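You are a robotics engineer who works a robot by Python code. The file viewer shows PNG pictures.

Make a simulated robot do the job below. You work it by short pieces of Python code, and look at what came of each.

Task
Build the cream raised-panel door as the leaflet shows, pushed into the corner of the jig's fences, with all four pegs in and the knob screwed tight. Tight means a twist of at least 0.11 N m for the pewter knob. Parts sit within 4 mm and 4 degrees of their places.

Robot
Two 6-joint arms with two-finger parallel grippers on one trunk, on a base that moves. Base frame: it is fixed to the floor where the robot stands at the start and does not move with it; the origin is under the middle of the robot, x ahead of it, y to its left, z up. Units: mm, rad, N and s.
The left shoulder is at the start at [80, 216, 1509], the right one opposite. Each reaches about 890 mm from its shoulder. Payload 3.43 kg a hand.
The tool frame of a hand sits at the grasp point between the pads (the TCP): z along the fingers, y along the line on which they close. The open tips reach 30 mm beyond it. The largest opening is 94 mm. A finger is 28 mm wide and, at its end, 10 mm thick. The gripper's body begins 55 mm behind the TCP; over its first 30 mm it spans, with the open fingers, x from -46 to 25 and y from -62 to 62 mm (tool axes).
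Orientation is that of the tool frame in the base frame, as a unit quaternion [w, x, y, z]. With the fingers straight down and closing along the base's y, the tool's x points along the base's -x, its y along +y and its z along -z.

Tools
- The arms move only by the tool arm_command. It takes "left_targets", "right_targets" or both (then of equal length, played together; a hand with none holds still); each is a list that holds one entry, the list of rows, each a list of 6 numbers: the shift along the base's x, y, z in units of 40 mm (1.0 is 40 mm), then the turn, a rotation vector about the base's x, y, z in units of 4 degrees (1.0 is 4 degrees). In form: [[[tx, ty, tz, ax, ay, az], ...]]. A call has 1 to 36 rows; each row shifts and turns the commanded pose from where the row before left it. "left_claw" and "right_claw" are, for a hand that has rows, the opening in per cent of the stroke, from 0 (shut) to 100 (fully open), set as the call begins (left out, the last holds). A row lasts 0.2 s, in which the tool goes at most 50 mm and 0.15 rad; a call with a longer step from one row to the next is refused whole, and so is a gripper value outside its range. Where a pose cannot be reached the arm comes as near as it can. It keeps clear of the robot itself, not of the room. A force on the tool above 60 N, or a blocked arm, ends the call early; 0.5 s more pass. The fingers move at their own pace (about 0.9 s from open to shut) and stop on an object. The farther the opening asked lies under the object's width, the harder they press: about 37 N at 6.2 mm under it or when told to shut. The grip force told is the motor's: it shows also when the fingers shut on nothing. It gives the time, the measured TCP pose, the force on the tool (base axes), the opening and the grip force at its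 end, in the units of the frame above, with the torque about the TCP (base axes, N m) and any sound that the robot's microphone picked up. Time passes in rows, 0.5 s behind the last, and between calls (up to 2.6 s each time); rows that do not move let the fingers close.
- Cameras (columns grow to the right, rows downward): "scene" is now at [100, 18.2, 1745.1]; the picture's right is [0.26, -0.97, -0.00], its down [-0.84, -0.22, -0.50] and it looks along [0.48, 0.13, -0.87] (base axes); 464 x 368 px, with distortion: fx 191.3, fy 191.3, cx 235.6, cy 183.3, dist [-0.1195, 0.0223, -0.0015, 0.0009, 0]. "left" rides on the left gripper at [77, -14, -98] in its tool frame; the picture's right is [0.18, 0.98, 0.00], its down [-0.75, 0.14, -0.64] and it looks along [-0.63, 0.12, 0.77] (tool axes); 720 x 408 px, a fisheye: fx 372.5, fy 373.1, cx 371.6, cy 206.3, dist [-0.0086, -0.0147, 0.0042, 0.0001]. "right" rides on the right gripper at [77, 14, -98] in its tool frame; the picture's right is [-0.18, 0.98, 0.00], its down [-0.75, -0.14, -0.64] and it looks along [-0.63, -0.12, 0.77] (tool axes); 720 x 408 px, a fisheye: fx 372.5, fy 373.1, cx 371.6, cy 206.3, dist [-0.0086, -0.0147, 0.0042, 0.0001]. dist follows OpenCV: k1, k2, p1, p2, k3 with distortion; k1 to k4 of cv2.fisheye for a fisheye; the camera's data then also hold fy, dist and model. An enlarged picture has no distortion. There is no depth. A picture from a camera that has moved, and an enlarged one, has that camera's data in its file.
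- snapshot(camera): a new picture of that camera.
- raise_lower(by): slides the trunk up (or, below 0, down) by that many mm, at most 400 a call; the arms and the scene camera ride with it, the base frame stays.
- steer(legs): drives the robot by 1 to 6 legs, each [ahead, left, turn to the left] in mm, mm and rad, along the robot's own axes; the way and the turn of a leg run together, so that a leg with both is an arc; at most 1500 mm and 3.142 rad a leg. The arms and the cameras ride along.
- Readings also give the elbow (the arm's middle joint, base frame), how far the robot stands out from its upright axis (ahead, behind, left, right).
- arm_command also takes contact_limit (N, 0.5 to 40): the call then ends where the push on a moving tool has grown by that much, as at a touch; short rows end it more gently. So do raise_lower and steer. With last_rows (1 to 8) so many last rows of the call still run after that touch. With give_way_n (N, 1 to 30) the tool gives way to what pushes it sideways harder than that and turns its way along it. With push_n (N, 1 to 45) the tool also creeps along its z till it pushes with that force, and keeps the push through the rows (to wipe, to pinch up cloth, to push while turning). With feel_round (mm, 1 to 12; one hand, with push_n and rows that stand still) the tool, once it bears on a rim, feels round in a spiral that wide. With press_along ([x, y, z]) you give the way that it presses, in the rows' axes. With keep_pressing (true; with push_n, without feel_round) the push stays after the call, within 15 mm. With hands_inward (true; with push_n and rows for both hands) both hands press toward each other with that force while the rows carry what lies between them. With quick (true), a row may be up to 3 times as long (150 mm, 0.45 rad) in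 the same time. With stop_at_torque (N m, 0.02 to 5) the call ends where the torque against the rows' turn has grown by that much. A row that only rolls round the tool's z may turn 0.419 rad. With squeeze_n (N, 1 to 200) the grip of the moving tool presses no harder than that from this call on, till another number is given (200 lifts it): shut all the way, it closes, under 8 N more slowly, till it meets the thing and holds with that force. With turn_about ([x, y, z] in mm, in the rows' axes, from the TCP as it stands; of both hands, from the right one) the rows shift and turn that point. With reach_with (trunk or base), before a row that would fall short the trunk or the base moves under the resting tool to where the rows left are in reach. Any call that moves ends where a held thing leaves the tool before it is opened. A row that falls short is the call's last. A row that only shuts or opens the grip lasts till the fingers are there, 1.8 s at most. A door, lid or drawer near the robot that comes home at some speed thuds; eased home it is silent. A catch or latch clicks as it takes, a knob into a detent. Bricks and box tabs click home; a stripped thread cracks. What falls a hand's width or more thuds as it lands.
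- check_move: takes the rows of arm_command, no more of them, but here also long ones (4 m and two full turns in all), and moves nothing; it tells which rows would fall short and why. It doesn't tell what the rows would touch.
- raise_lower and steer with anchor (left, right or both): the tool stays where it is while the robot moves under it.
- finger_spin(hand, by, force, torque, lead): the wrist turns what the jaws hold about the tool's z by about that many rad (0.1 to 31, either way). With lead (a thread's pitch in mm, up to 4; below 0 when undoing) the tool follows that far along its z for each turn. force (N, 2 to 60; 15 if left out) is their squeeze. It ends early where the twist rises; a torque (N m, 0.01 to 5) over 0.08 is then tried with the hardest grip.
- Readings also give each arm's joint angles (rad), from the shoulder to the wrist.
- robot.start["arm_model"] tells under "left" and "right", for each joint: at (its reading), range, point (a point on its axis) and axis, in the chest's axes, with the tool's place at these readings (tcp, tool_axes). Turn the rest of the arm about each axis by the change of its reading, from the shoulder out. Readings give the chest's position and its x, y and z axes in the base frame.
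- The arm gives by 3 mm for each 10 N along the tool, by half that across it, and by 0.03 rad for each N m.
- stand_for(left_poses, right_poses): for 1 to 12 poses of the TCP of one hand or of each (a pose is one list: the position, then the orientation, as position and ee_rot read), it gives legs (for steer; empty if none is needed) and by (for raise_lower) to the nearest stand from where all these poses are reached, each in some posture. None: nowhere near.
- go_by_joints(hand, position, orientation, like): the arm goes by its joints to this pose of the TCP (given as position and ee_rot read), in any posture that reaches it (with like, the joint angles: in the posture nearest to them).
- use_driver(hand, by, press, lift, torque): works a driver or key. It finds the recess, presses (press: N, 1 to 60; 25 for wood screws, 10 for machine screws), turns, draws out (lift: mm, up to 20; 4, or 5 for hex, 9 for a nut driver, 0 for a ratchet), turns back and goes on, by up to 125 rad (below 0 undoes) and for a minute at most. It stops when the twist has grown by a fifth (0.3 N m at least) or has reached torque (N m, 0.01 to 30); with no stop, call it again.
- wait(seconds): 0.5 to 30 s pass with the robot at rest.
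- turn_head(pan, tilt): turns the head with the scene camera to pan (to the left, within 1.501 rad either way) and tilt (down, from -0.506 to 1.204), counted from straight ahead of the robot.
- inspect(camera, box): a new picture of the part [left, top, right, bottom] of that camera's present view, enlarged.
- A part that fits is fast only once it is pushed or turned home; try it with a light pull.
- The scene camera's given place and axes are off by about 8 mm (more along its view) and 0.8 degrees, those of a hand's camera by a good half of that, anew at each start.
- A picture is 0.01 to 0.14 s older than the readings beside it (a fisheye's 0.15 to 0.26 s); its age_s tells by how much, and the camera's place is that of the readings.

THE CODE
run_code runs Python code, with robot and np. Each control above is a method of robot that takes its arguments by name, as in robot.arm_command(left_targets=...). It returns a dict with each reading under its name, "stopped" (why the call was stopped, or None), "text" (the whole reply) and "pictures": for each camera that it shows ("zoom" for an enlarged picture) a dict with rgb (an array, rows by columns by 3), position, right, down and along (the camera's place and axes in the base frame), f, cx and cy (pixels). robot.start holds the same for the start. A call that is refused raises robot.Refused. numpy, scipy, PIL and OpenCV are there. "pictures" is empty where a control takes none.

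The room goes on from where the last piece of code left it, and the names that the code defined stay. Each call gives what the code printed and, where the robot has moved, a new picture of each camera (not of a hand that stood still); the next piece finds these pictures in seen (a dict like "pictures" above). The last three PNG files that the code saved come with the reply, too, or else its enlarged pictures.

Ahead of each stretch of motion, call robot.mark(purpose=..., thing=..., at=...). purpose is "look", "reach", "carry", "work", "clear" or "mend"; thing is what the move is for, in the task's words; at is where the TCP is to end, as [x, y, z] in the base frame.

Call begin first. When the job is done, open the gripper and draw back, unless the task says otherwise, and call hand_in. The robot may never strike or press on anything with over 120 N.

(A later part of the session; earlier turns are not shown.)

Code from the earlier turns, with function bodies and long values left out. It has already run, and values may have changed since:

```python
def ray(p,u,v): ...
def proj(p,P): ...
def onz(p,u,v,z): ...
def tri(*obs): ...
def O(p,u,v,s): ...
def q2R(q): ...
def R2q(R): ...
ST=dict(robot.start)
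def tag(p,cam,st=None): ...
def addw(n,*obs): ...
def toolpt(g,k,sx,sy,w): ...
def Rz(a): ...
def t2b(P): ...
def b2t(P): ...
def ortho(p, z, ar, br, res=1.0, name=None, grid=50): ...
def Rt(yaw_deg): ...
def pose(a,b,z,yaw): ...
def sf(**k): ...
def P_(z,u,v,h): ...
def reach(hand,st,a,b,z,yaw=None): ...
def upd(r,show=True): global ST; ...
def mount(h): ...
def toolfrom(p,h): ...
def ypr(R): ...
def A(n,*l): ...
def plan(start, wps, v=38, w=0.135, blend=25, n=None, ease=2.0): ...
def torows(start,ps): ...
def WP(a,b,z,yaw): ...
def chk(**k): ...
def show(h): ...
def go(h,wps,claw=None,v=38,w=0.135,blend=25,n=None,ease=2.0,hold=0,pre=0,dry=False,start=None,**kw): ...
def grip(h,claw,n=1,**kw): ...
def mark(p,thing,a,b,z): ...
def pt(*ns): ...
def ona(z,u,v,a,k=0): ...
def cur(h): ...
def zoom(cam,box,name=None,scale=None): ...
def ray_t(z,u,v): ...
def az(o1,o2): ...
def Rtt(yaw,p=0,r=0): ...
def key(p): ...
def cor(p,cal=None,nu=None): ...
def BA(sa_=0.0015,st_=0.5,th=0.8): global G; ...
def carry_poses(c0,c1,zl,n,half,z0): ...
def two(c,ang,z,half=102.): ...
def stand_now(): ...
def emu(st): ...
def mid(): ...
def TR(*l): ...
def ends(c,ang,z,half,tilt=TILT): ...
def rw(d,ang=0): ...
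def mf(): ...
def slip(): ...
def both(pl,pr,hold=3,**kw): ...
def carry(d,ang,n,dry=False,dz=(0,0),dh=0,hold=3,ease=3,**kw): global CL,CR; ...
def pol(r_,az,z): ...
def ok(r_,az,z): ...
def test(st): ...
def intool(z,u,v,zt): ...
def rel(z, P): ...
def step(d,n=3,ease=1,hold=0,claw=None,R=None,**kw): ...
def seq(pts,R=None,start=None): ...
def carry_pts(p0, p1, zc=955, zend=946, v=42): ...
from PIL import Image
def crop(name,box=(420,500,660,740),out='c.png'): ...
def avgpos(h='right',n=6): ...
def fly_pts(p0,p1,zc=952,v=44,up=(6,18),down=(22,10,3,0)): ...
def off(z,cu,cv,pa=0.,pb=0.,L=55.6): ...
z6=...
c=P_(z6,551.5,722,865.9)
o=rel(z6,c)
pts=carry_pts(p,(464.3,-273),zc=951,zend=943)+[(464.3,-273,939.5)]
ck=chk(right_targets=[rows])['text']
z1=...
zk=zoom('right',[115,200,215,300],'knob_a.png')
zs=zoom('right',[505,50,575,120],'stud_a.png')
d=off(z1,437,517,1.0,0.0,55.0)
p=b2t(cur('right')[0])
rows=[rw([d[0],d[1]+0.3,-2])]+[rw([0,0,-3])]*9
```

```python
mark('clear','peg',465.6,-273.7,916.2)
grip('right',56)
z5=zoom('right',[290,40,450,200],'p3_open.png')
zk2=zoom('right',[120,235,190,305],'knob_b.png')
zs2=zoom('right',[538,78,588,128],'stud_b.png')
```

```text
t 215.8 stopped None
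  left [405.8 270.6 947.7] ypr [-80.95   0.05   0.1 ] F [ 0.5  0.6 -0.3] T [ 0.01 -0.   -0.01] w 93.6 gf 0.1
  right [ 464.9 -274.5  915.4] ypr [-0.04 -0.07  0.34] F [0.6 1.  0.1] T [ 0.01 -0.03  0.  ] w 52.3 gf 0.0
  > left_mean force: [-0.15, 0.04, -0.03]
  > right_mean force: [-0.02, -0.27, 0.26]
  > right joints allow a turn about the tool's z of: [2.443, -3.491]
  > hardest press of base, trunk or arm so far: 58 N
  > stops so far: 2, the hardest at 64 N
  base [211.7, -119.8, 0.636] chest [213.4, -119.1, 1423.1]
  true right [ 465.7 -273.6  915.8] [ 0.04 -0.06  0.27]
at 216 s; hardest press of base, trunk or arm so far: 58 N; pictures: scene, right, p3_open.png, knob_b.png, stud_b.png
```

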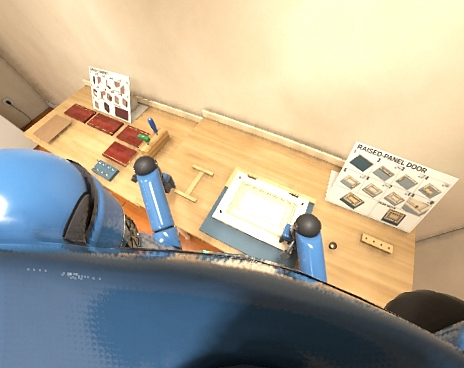

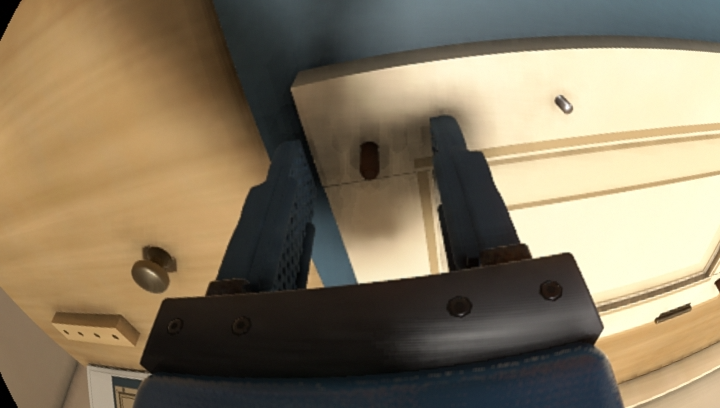

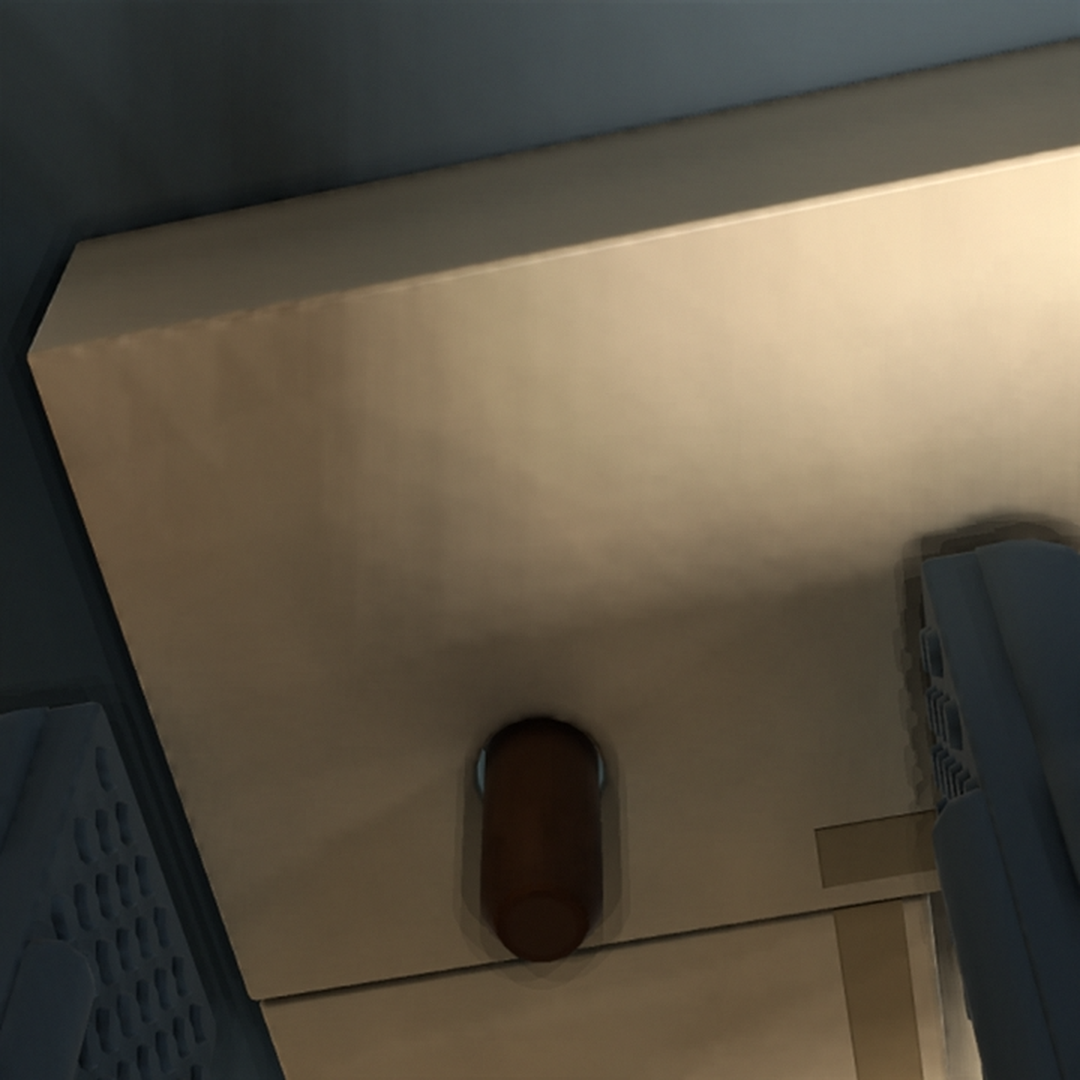

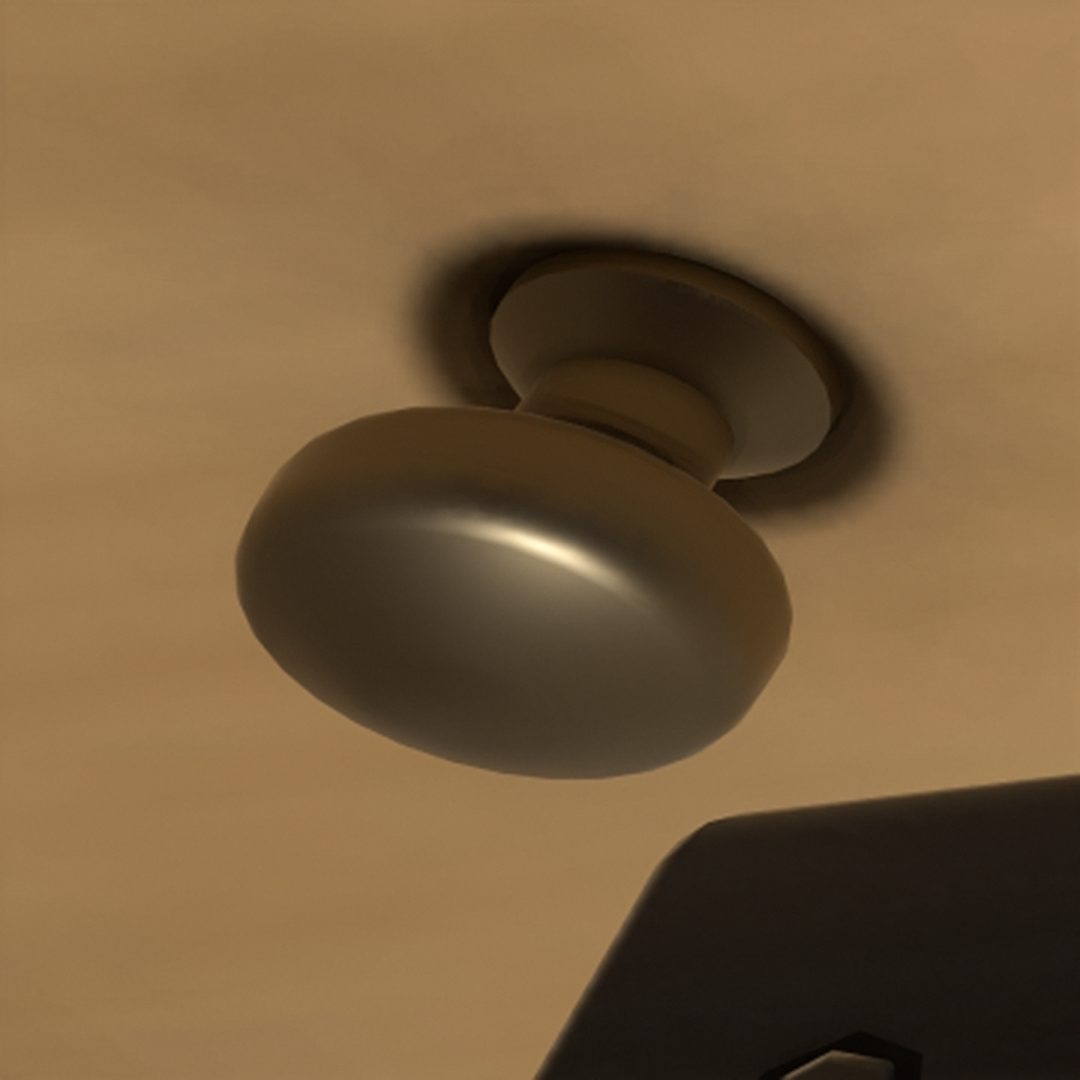

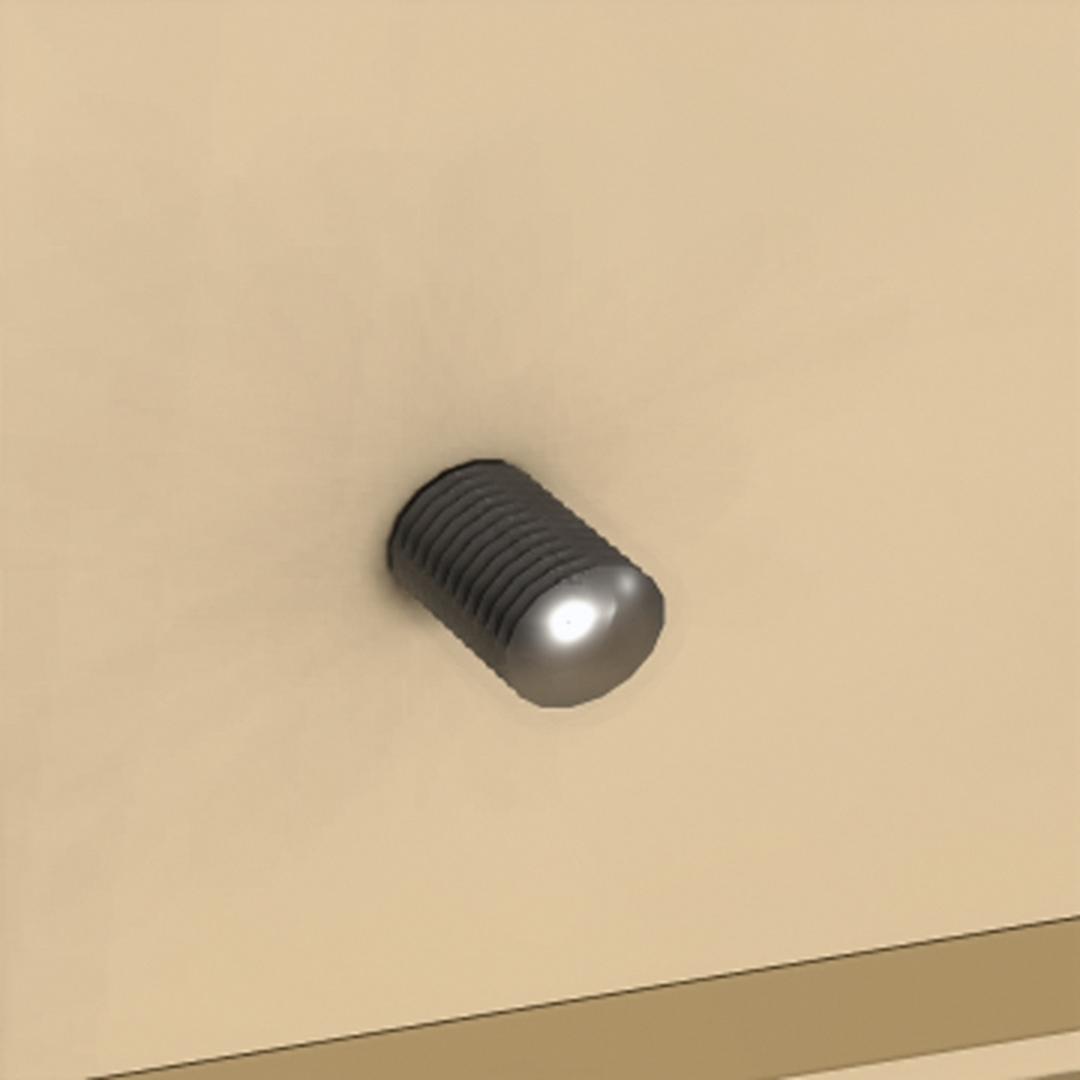

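```python
# stud
for z,b0,t0,e1,e2 in[(zs,(441,563),(531,644),(483,506),(385,607)),(zs2,(468,530),(583,637),(512,466),(400,590))]:
    B=P_(z,*b0,879.2);print('stud base',B,'top',ona(z,*t0,B[1],1),ona(z,*t0,B[0],0),'dia',np.linalg.norm(P_(z,*e1,879.2)-P_(z,*e2,879.2)).round(2))
# knob
for z,f0,h0,e1,e2,f1,f2 in[(zk,(661,408),(567,548),(385,500),(750,596),(547,368),(774,448)),(zk2,(661,372),(514,593),(242,530),(787,656),(493,312),(828,432))]:
    F=P_(z,*f0,851.5);H=ona(z,*h0,F[1],1);print('foot',F,'head',H,ona(z,*h0,F[0],0),'dia',np.linalg.norm(P_(z,*e1,H[2])-P_(z,*e2,H[2])).round(1),'foot dia',np.linalg.norm(P_(z,*f1,851.5)-P_(z,*f2,851.5)).round(1))
print(TR((zk,567,548),(zk2,514,593)))
zsc=zoom('scene',[318,230,348,260],'knob_scene.png')
zl=zoom('scene',[385,190,440,235],'leaf8.png')
```

```text
stud base [ 453.7 -188.1  879.2] top [ 453.6 -188.1  888.5] [ 453.7 -188.   888.3] dia 4.88
stud base [ 454.6 -187.   879.2] top [ 454.8 -187.   887.9] [ 454.6 -187.2  888.3] dia 4.98
foot [ 540.1 -450.8  851.5] head [ 539.8 -450.8  870.6] [ 540.1 -451.2  870.2] dia 32.3 foot dia 21.8
foot [ 540.9 -449.7  851.5] head [ 540.7 -449.7  870.6] [ 540.9 -449.9  870.4] dia 32.5 foot dia 21.9
(array([ 541.4, -451.7,  869.4]), [0.7, 0.7])
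at 216 s; hardest press of base, trunk or arm so far: 58 N; pictures: knob_scene.png, leaf8.png
```

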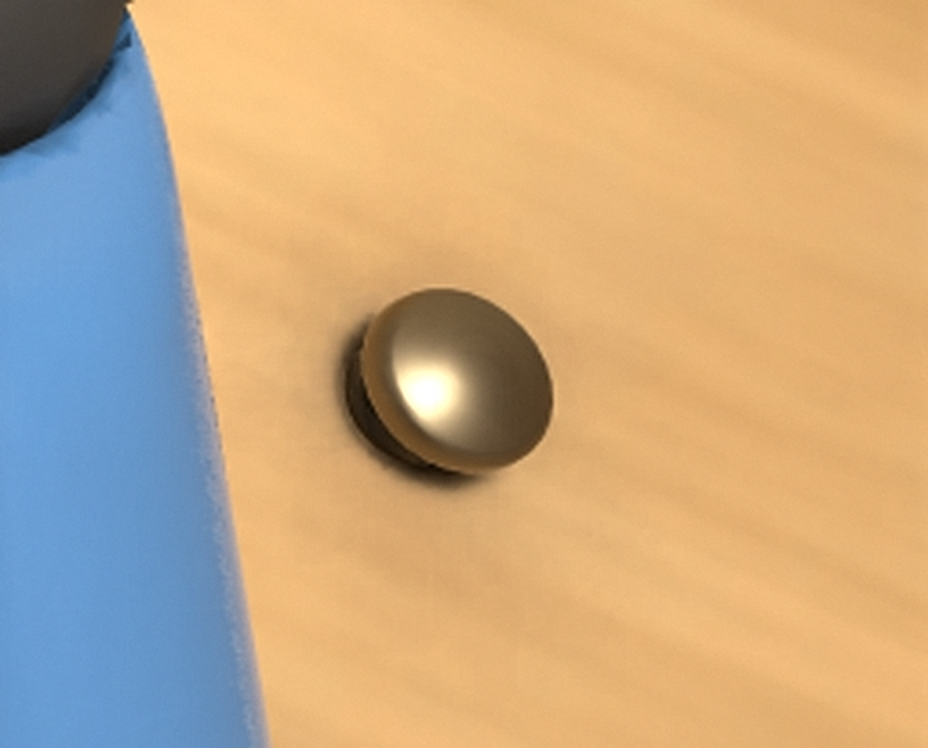

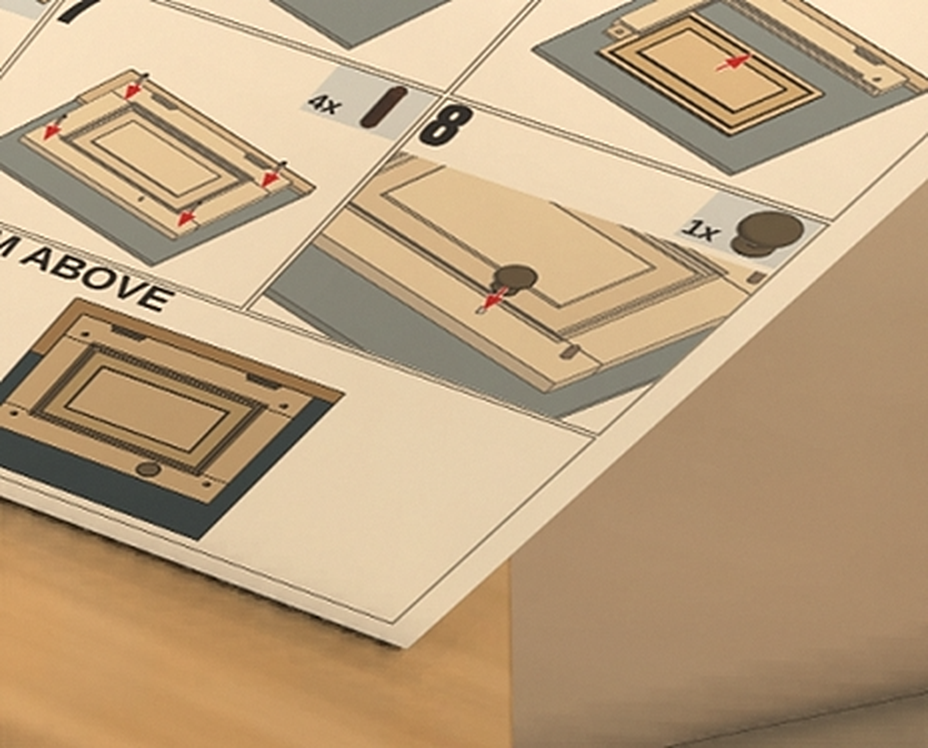

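```python
p=b2t(cur('right')[0])
pts=fly_pts(p,(540.5,-450.3,890.5),zc=946,down=(32,18,8,2,0));print(np.array(pts).round(1))
rows=seq(pts);ck=chk(right_targets=[rows])['text']
if ck.startswith('every'):
    mark('reach','knob',540.5,-450.3,890.5)
    r=upd(robot.arm_command(right_targets=[rows]));show('right')
    z6=zoom('right',[290,60,450,220],'knob_pre.png')
```

```text
[[ 465.7 -273.6  921.8]
 [ 465.7 -273.6  933.8]
 [ 467.3 -277.3  940. ]
 [ 474.2 -293.6  946. ]
 [ 486.4 -322.4  946. ]
 [ 502.3 -360.1  946. ]
 [ 518.2 -397.7  946. ]
 [ 531.  -427.7  946. ]
 [ 538.4 -445.3  943. ]
 [ 540.5 -450.3  936. ]
 [ 540.5 -450.3  922.5]
 [ 540.5 -450.3  908.5]
 [ 540.5 -450.3  898.5]
 [ 540.5 -450.3  892.5]
 [ 540.5 -450.3  890.5]]
every row is in reach
t 219.1 stopped None
  left [405.7 270.5 947.7] ypr [-80.95   0.05   0.1 ] F [0.1 0.5 0.5] T [ 0.01 -0.   -0.04] w 93.6 gf 0.1
  right [ 539.1 -451.1  891.2] ypr [ 0.07  0.05 -0.22] F [-0.4 -0.1 -0.1] T [0.02 0.01 0.  ] w 52.3 gf 0.0
  > right joints allow a turn about the tool's z of: [3.142, -2.793]
  > hardest press of base, trunk or arm so far: 58 N
  > stops so far: 2, the hardest at 64 N
  base [211.7, -119.8, 0.636] chest [213.4, -119.1, 1423.1]
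  true right [ 539.4 -450.6  891.8] [ 0.01 -0.07 -0.17]
at 219 s; hardest press of base, trunk or arm so far: 58 N; pictures: scene, right, knob_pre.png
```

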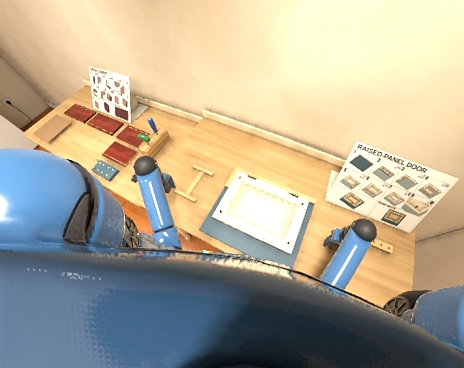

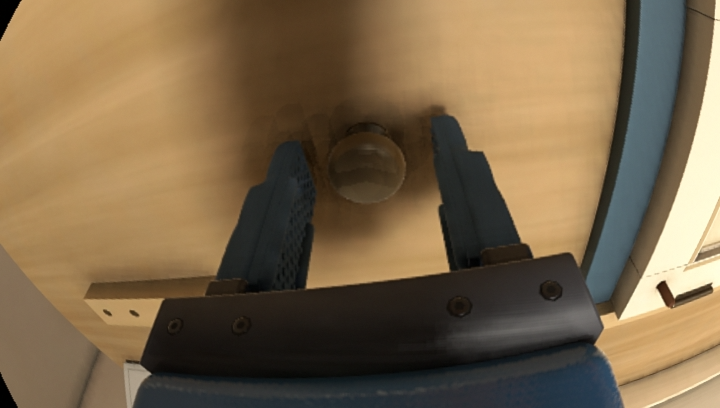

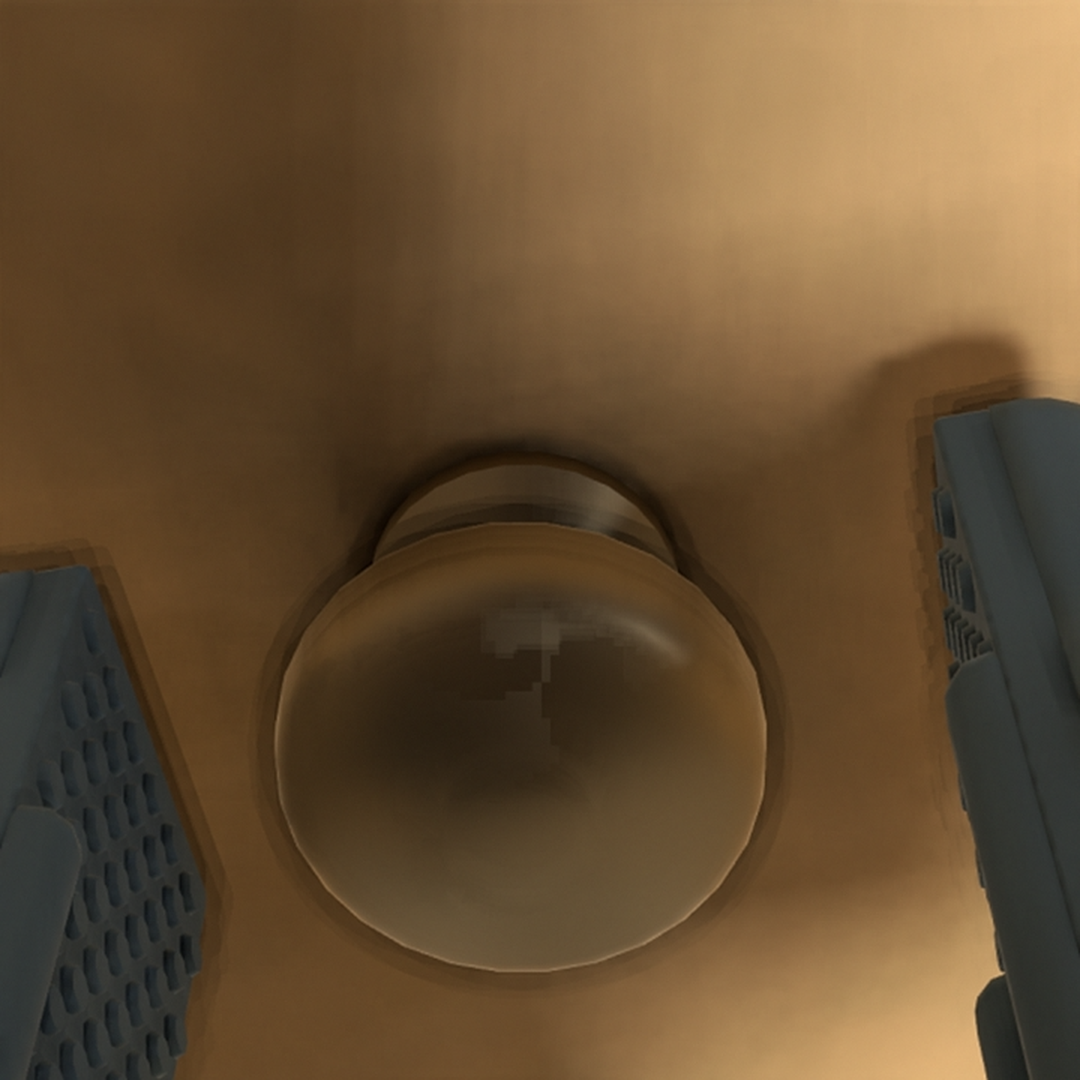

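```python
def circ(z,pts,h):
    P=np.array([P_(z,u,v,h)[:2] for u,v in pts]);A=np.c_[2*P,np.ones(len(P))];s=np.linalg.lstsq(A,(P**2).sum(1),rcond=None)[0]
    c=s[:2];r_=np.sqrt(s[2]+c@c);return np.r_[c,h],r_,np.abs(np.linalg.norm(P-c,axis=1)-r_).max()
foot=[(373,560),(392,514),(440,470),(490,453),(530,451),(590,463),(640,500),(670,540),(680,570)]
head=[(275,745),(290,660),(340,593),(420,540),(510,521),(620,540),(700,590),(750,665),(767,745),(745,838),(680,920),(600,962),(525,971),(440,960),(370,925),(300,840)]
for h in(849,850.5):
    c,r_,e=circ(z6,foot,h);print('foot',h,c.round(1),rel(z6,c).round(1),round(r_,1),round(e,2))
for h in(869,870.4,872):
    c,r_,e=circ(z6,head,h);print('head',h,c.round(1),rel(z6,c).round(1),round(r_,1),round(e,2))
print(b2t(z6['tool']['right'][0]),ypr(z6['tool']['right'][1]))
```

```text
foot 849 [ 540.6 -451.8  849. ] [  1.   -1.5 -43.2] 11.0 0.2
foot 850.5 [ 539.8 -451.6  850.5] [  0.2  -1.4 -41.7] 10.9 0.16
head 869 [ 541.5 -451.9  869. ] [  1.9  -1.7 -23.2] 16.6 0.84
head 870.4 [ 540.5 -451.7  870.4] [  0.9  -1.5 -21.8] 16.4 0.87
head 872 [ 539.5 -451.5  872. ] [ -0.1  -1.3 -20.2] 16.2 0.84
[ 539.62289822 -450.22864937  892.20697734] [-0.01904889 -0.12505145 -0.1536037 ]
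at 219 s; hardest press of base, trunk or arm so far: 58 N; pictures: none, as the robot has not moved
```

```python
r=upd(robot.arm_command(right_targets=[[rw([0.7,-1.4,-0.8]),[0.]*6,[0.]*6]],right_claw=0));show('right')
z7=zoom('right',[290,60,450,220],'knob_held.png')
```

```text
t 220.2 stopped None
  left [405.6 270.5 947.7] ypr [-80.95   0.05   0.1 ] F [-0.7 -0.9  0. ] T [ 0.03 -0.01 -0.01] w 93.6 gf 0.1
  right [ 539.8 -452.8  892.5] ypr [ 0.07  0.05 -0.22] F [-0.3  0.5  0.7] T [-0.05  0.02  0.01] w 29.9 gf 36.9
  > left_mean force: [-0.17, -0.07, 0.04]
  > right_mean force: [0.0, -0.21, 0.45]
  > right joints allow a turn about the tool's z of: [3.142, -2.793]
  > hardest press of base, trunk or arm so far: 58 N
  > stops so far: 2, the hardest at 64 N
  base [211.7, -119.8, 0.636] chest [213.3, -119.2, 1423.1]
  true right [ 539.4 -451.8  892.5] [-0.03 -0.04 -0.19]
at 220 s; hardest press of base, trunk or arm so far: 58 N; pictures: scene, right, knob_held.png
```

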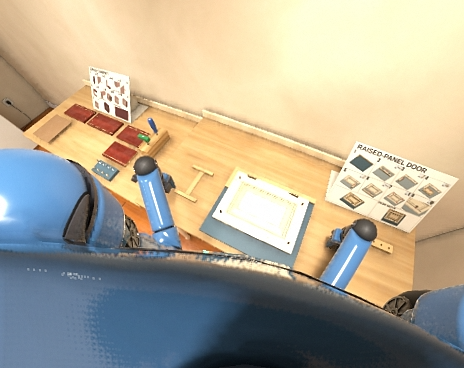

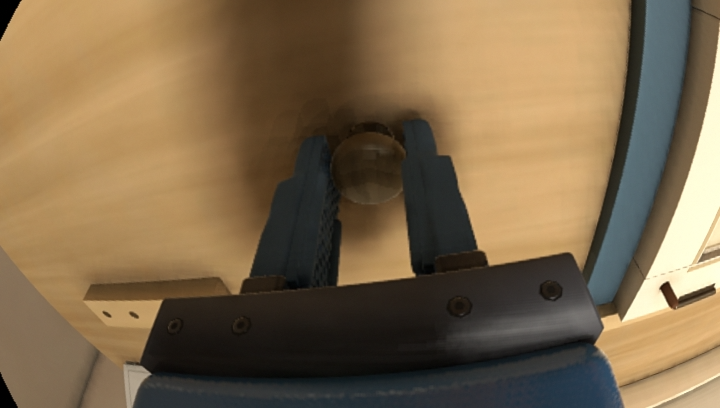

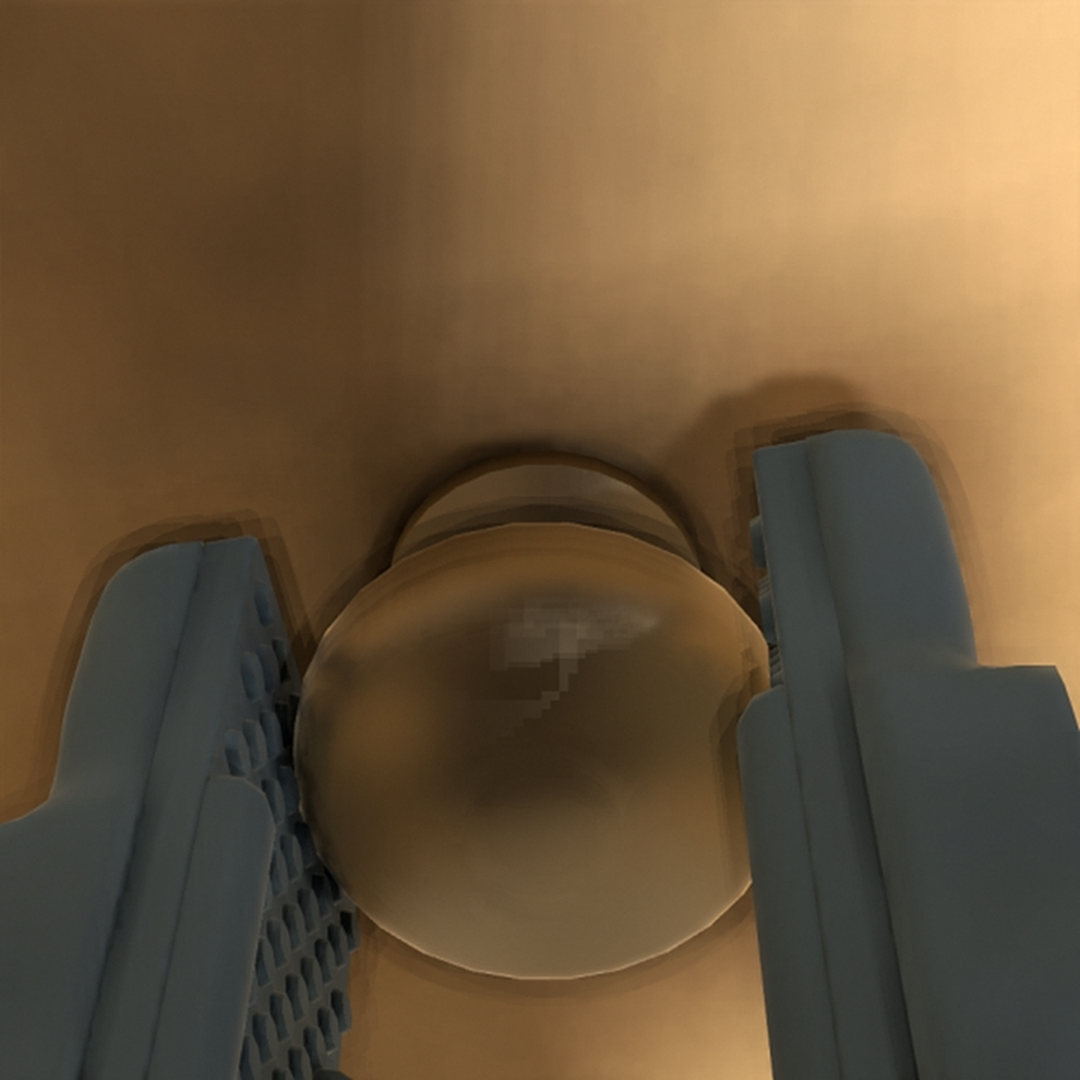

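```python
foot=[(392,563),(412,514),(460,470),(510,453),(550,451),(610,464),(660,500),(690,540),(700,570)]
c,r_,e=circ(z7,foot,849);print(c.round(1),rel(z7,c).round(1),r_,e)
p=b2t(cur('right')[0])
pts=carry_pts(p,(453.8,-187.5),zc=951,zend=946,v=38)
print(np.array(pts).round(1))
rows=seq(pts);ck=chk(right_targets=[rows])['text']
if ck.startswith('every'):
    mark('carry','knob',453.8,-187.5,930)
    r=upd(robot.arm_command(right_targets=[rows]));show('right')
    z1=zoom('right',[310,70,430,190],'knob_hover.png')
    zL=robot.snapshot(camera='left')['pictures']['left'];Image.fromarray(zL['rgb']).save('left.png')
```

```text
[ 540.6 -451.4  849. ] [  1.5  -0.2 -43.5] 10.995371173216581 0.1783943810511861
[[ 539.4 -451.8  896.5]
 [ 539.4 -451.8  905.5]
 [ 539.4 -451.8  917.5]
 [ 538.3 -448.4  943. ]
 [ 533.5 -433.5  950. ]
 [ 525.  -407.2  951. ]
 [ 513.8 -372.8  951. ]
 [ 502.7 -338.5  951. ]
 [ 491.6 -304.2  951. ]
 [ 480.5 -269.9  951. ]
 [ 469.4 -235.6  951. ]
 [ 460.5 -208.1  949.3]
 [ 455.3 -192.1  947.7]
 [ 453.8 -187.5  946. ]]
every row is in reach
t 223.5 stopped None
  left [405.6 270.4 947.8] ypr [-80.95   0.05   0.1 ] F [0.8 0.6 0.7] T [ 0.    0.   -0.02] w 93.6 gf 0.1
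  right [ 454.3 -189.   944.9] ypr [ 0.07  0.02 -0.11] F [ 0.3 -0.3 -0.3] T [0.02 0.   0.03] w 29.9 gf 36.7
  > right joints allow a turn about the tool's z of: [2.094, -3.84]
  > hardest press of base, trunk or arm so far: 58 N
  > stops so far: 2, the hardest at 64 N
  base [211.7, -119.8, 0.636] chest [213.3, -119.4, 1423.1]
  true right [ 453.9 -189.   944.2] [-0.05 -0.02  0.01]
at 223 s; hardest press of base, trunk or arm so far: 58 N; pictures: scene, right, knob_hover.png, left.png
```

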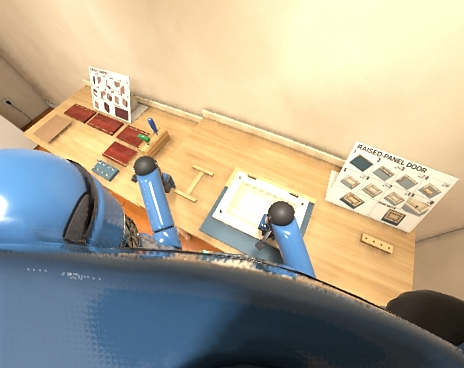

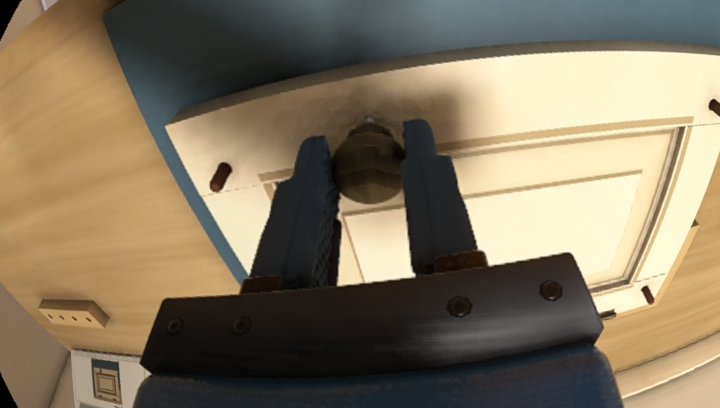

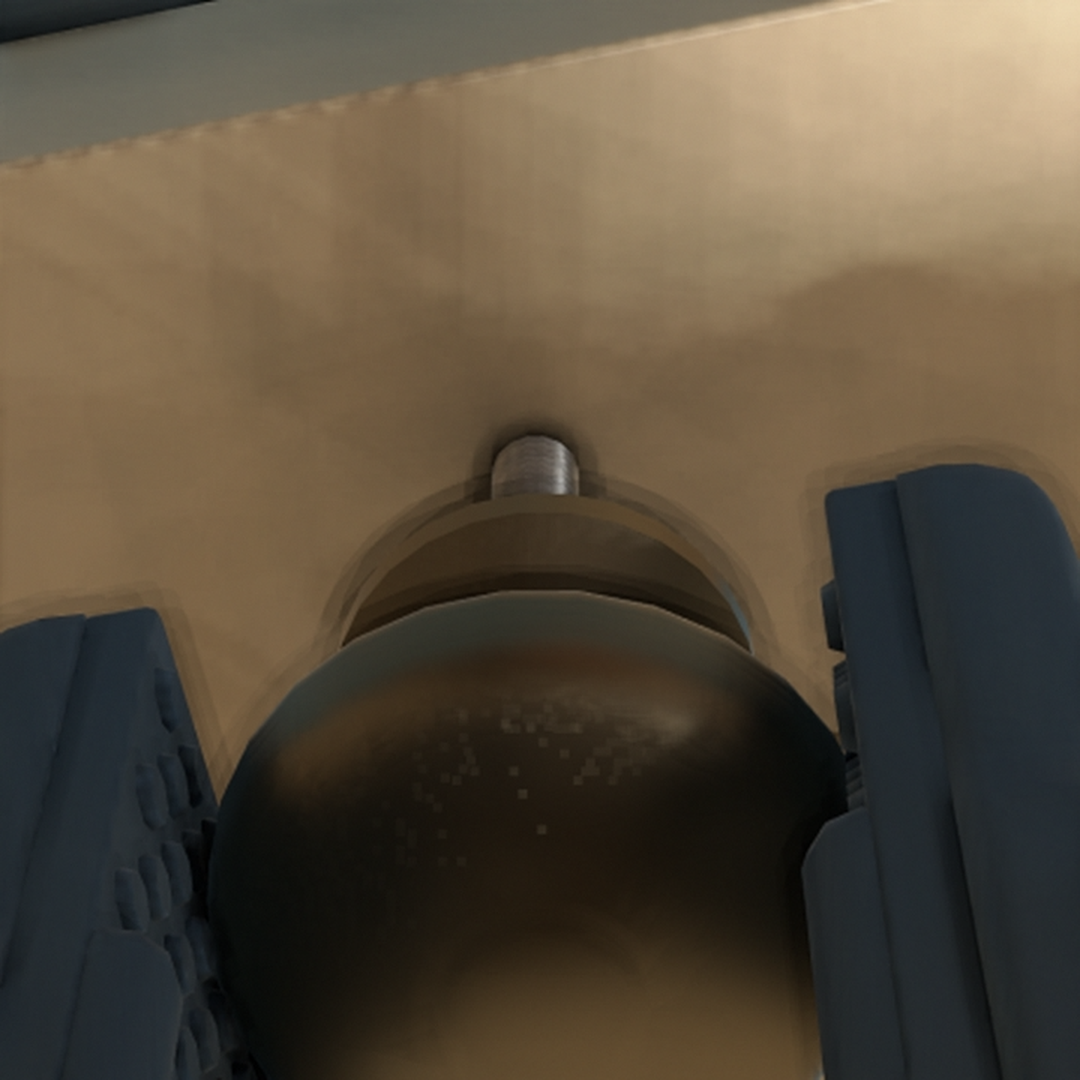

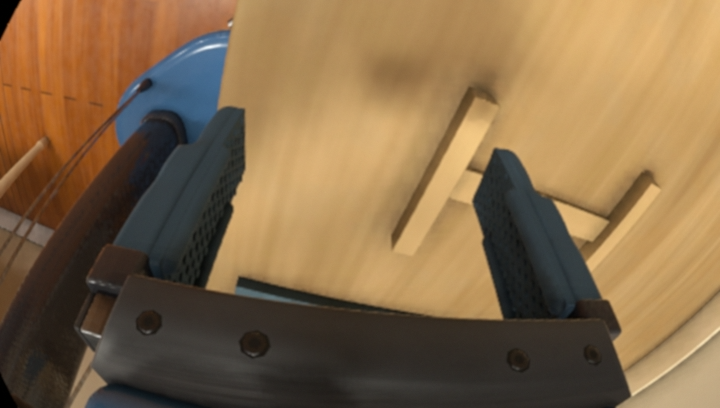

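```python
t,R=z1['tool']['right'][:2];T=b2t(t);print(T,ypr(R))
for uv in[(535,474),(535,434),(491,478),(579,470)]:
    print(uv,P_(z1,*uv,879.2),rel(z1,P_(z1,*uv,879.2)).round(1))
foot=[(342,645),(365,588),(415,534),(480,502),(545,494),(615,503),(680,540),(730,595),(751,645)]
for L in(42,43,44):
    c,r_,e=circ(z1,foot,T[2]-L);print(L,c.round(1),rel(z1,c).round(1),round(r_,2),round(e,2))
zsc=zoom('scene',[245,215,285,255],'knob_scene.png')
```

```text
[ 453.68410192 -189.07573162  943.74142121] [-0.09908285 -0.04204184  0.06074224]
(535, 474) [ 453.4 -189.4  879.2] [ -0.3  -0.3 -64.5]
(535, 434) [ 451.  -189.   879.2] [ -2.7   0.1 -64.5]
(491, 478) [ 453.2 -192.   879.2] [ -0.5  -2.9 -64.5]
(579, 470) [ 453.7 -186.9  879.2] [  0.    2.2 -64.5]
42 [ 454.2 -188.9  901.7] [  0.5   0.2 -42. ] 10.74 0.11
43 [ 454.8 -189.   900.7] [  1.1   0.  -43. ] 10.83 0.12
44 [ 455.2 -189.1  899.7] [  1.5  -0.  -44. ] 10.83 0.08
at 223 s; hardest press of base, trunk or arm so far: 58 N; pictures: knob_scene.png
```

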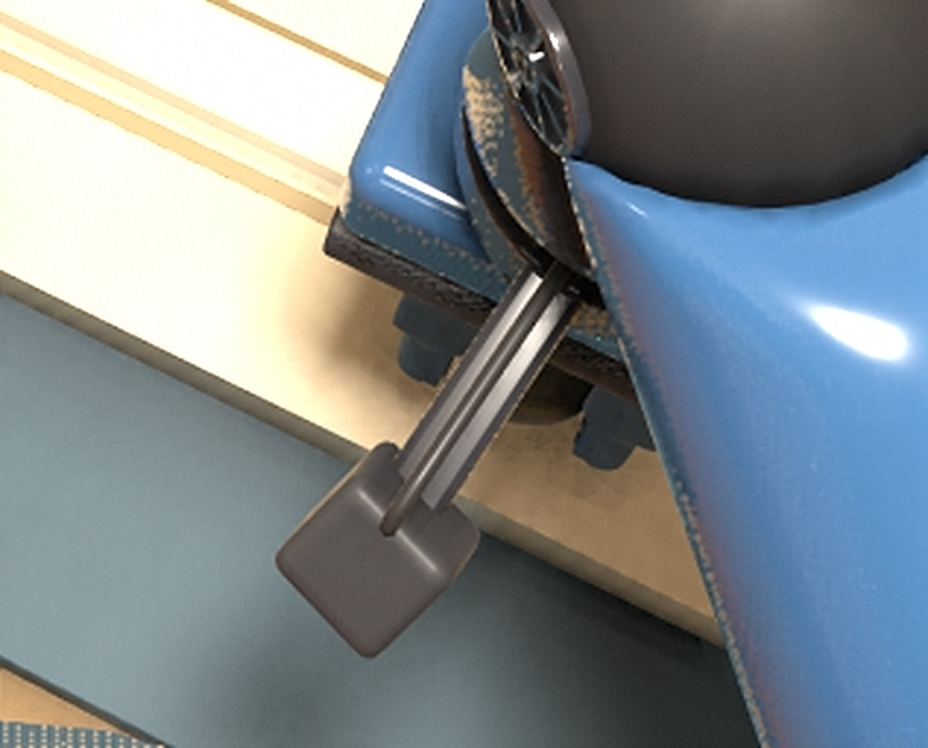

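```python
mark('carry','knob',452.9,-189.4,928)
rows=[rw([-1.0,-0.4,-4]),rw([0,0,-4])]+[rw([0,0,-2])]*8
r=upd(robot.arm_command(right_targets=[rows],contact_limit=5));show('right')
z2=zoom('right',[310,70,430,190],'knob_on.png')
```

```text
t 225.1 stopped stopped in row 6 (right hand): the force on the tool changed by as much as was asked; the commanded pose now lies on the row's line, as far along as the tool got
  left [405.6 270.5 947.6] ypr [-80.95  -0.05   0.15] F [ 0.1 -0.3 -0.5] T [-0.04  0.02  0.  ] w 93.6 gf 0.2
  right [ 454.2 -189.   934. ] ypr [ 0.07  0.14 -0.09] F [ 0.  -0.9  0.5] T [-0.02 -0.    0.  ] w 29.9 gf 37.2
  > right joints allow a turn about the tool's z of: [2.094, -3.84]
  > hardest press of base, trunk or arm so far: 58 N
  > stops so far: 2, the hardest at 64 N
  > stopped in row 6 (right hand): the force on the tool changed by as much as was asked; the commanded pose now lies on the row's line, as far along as the tool got
  base [211.7, -119.8, 0.636] chest [213.3, -119.1, 1423.1]
  true right [ 454.4 -188.   933.5] [ 0.02  0.04 -0.02]
at 225 s; hardest press of base, trunk or arm so far: 58 N; pictures: scene, right, knob_on.png
```

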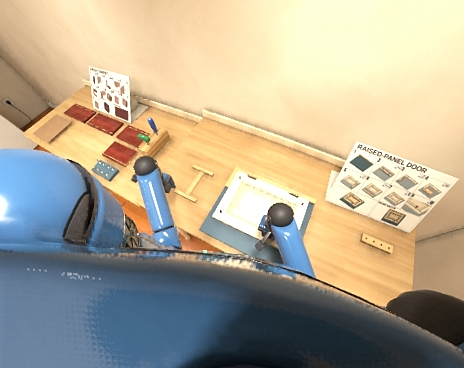

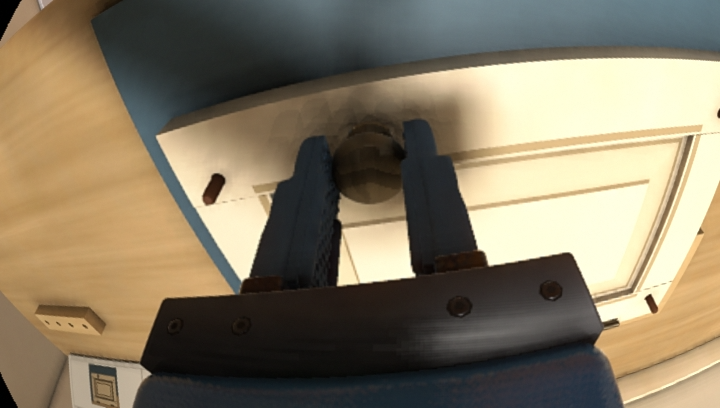

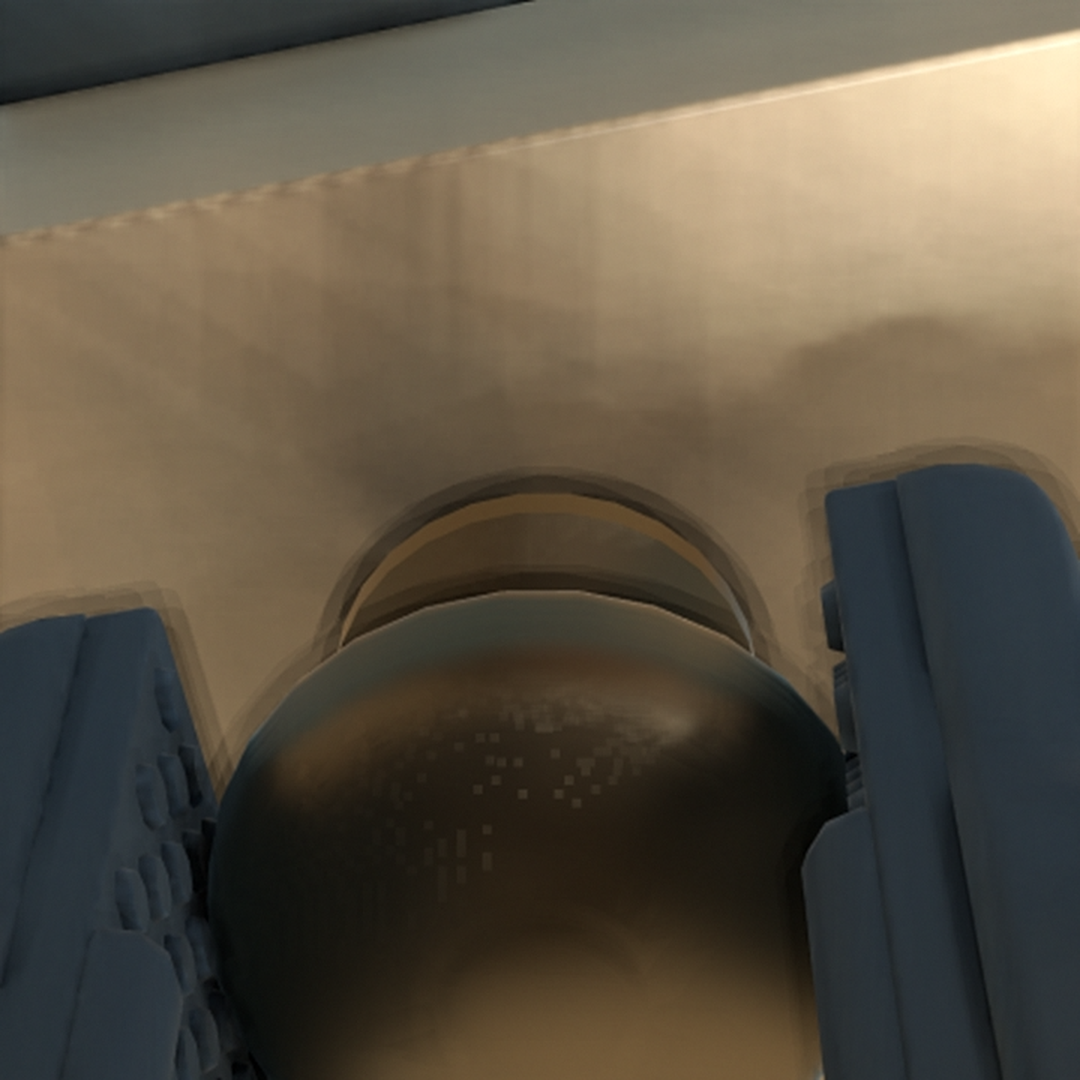

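```python
zA=zoom('right',[150,110,290,250],'kA.png')
zB=zoom('right',[610,90,720,200],'kB.png')
print(zA.keys())
```

```text
dict_keys(['position', 'right', 'down', 'along', 'f', 'cx', 'cy', 'age_s', 'rgb', 'cam', 'tool', 's'])
at 225 s; hardest press of base, trunk or arm so far: 58 N; pictures: kA.png, kB.png
```

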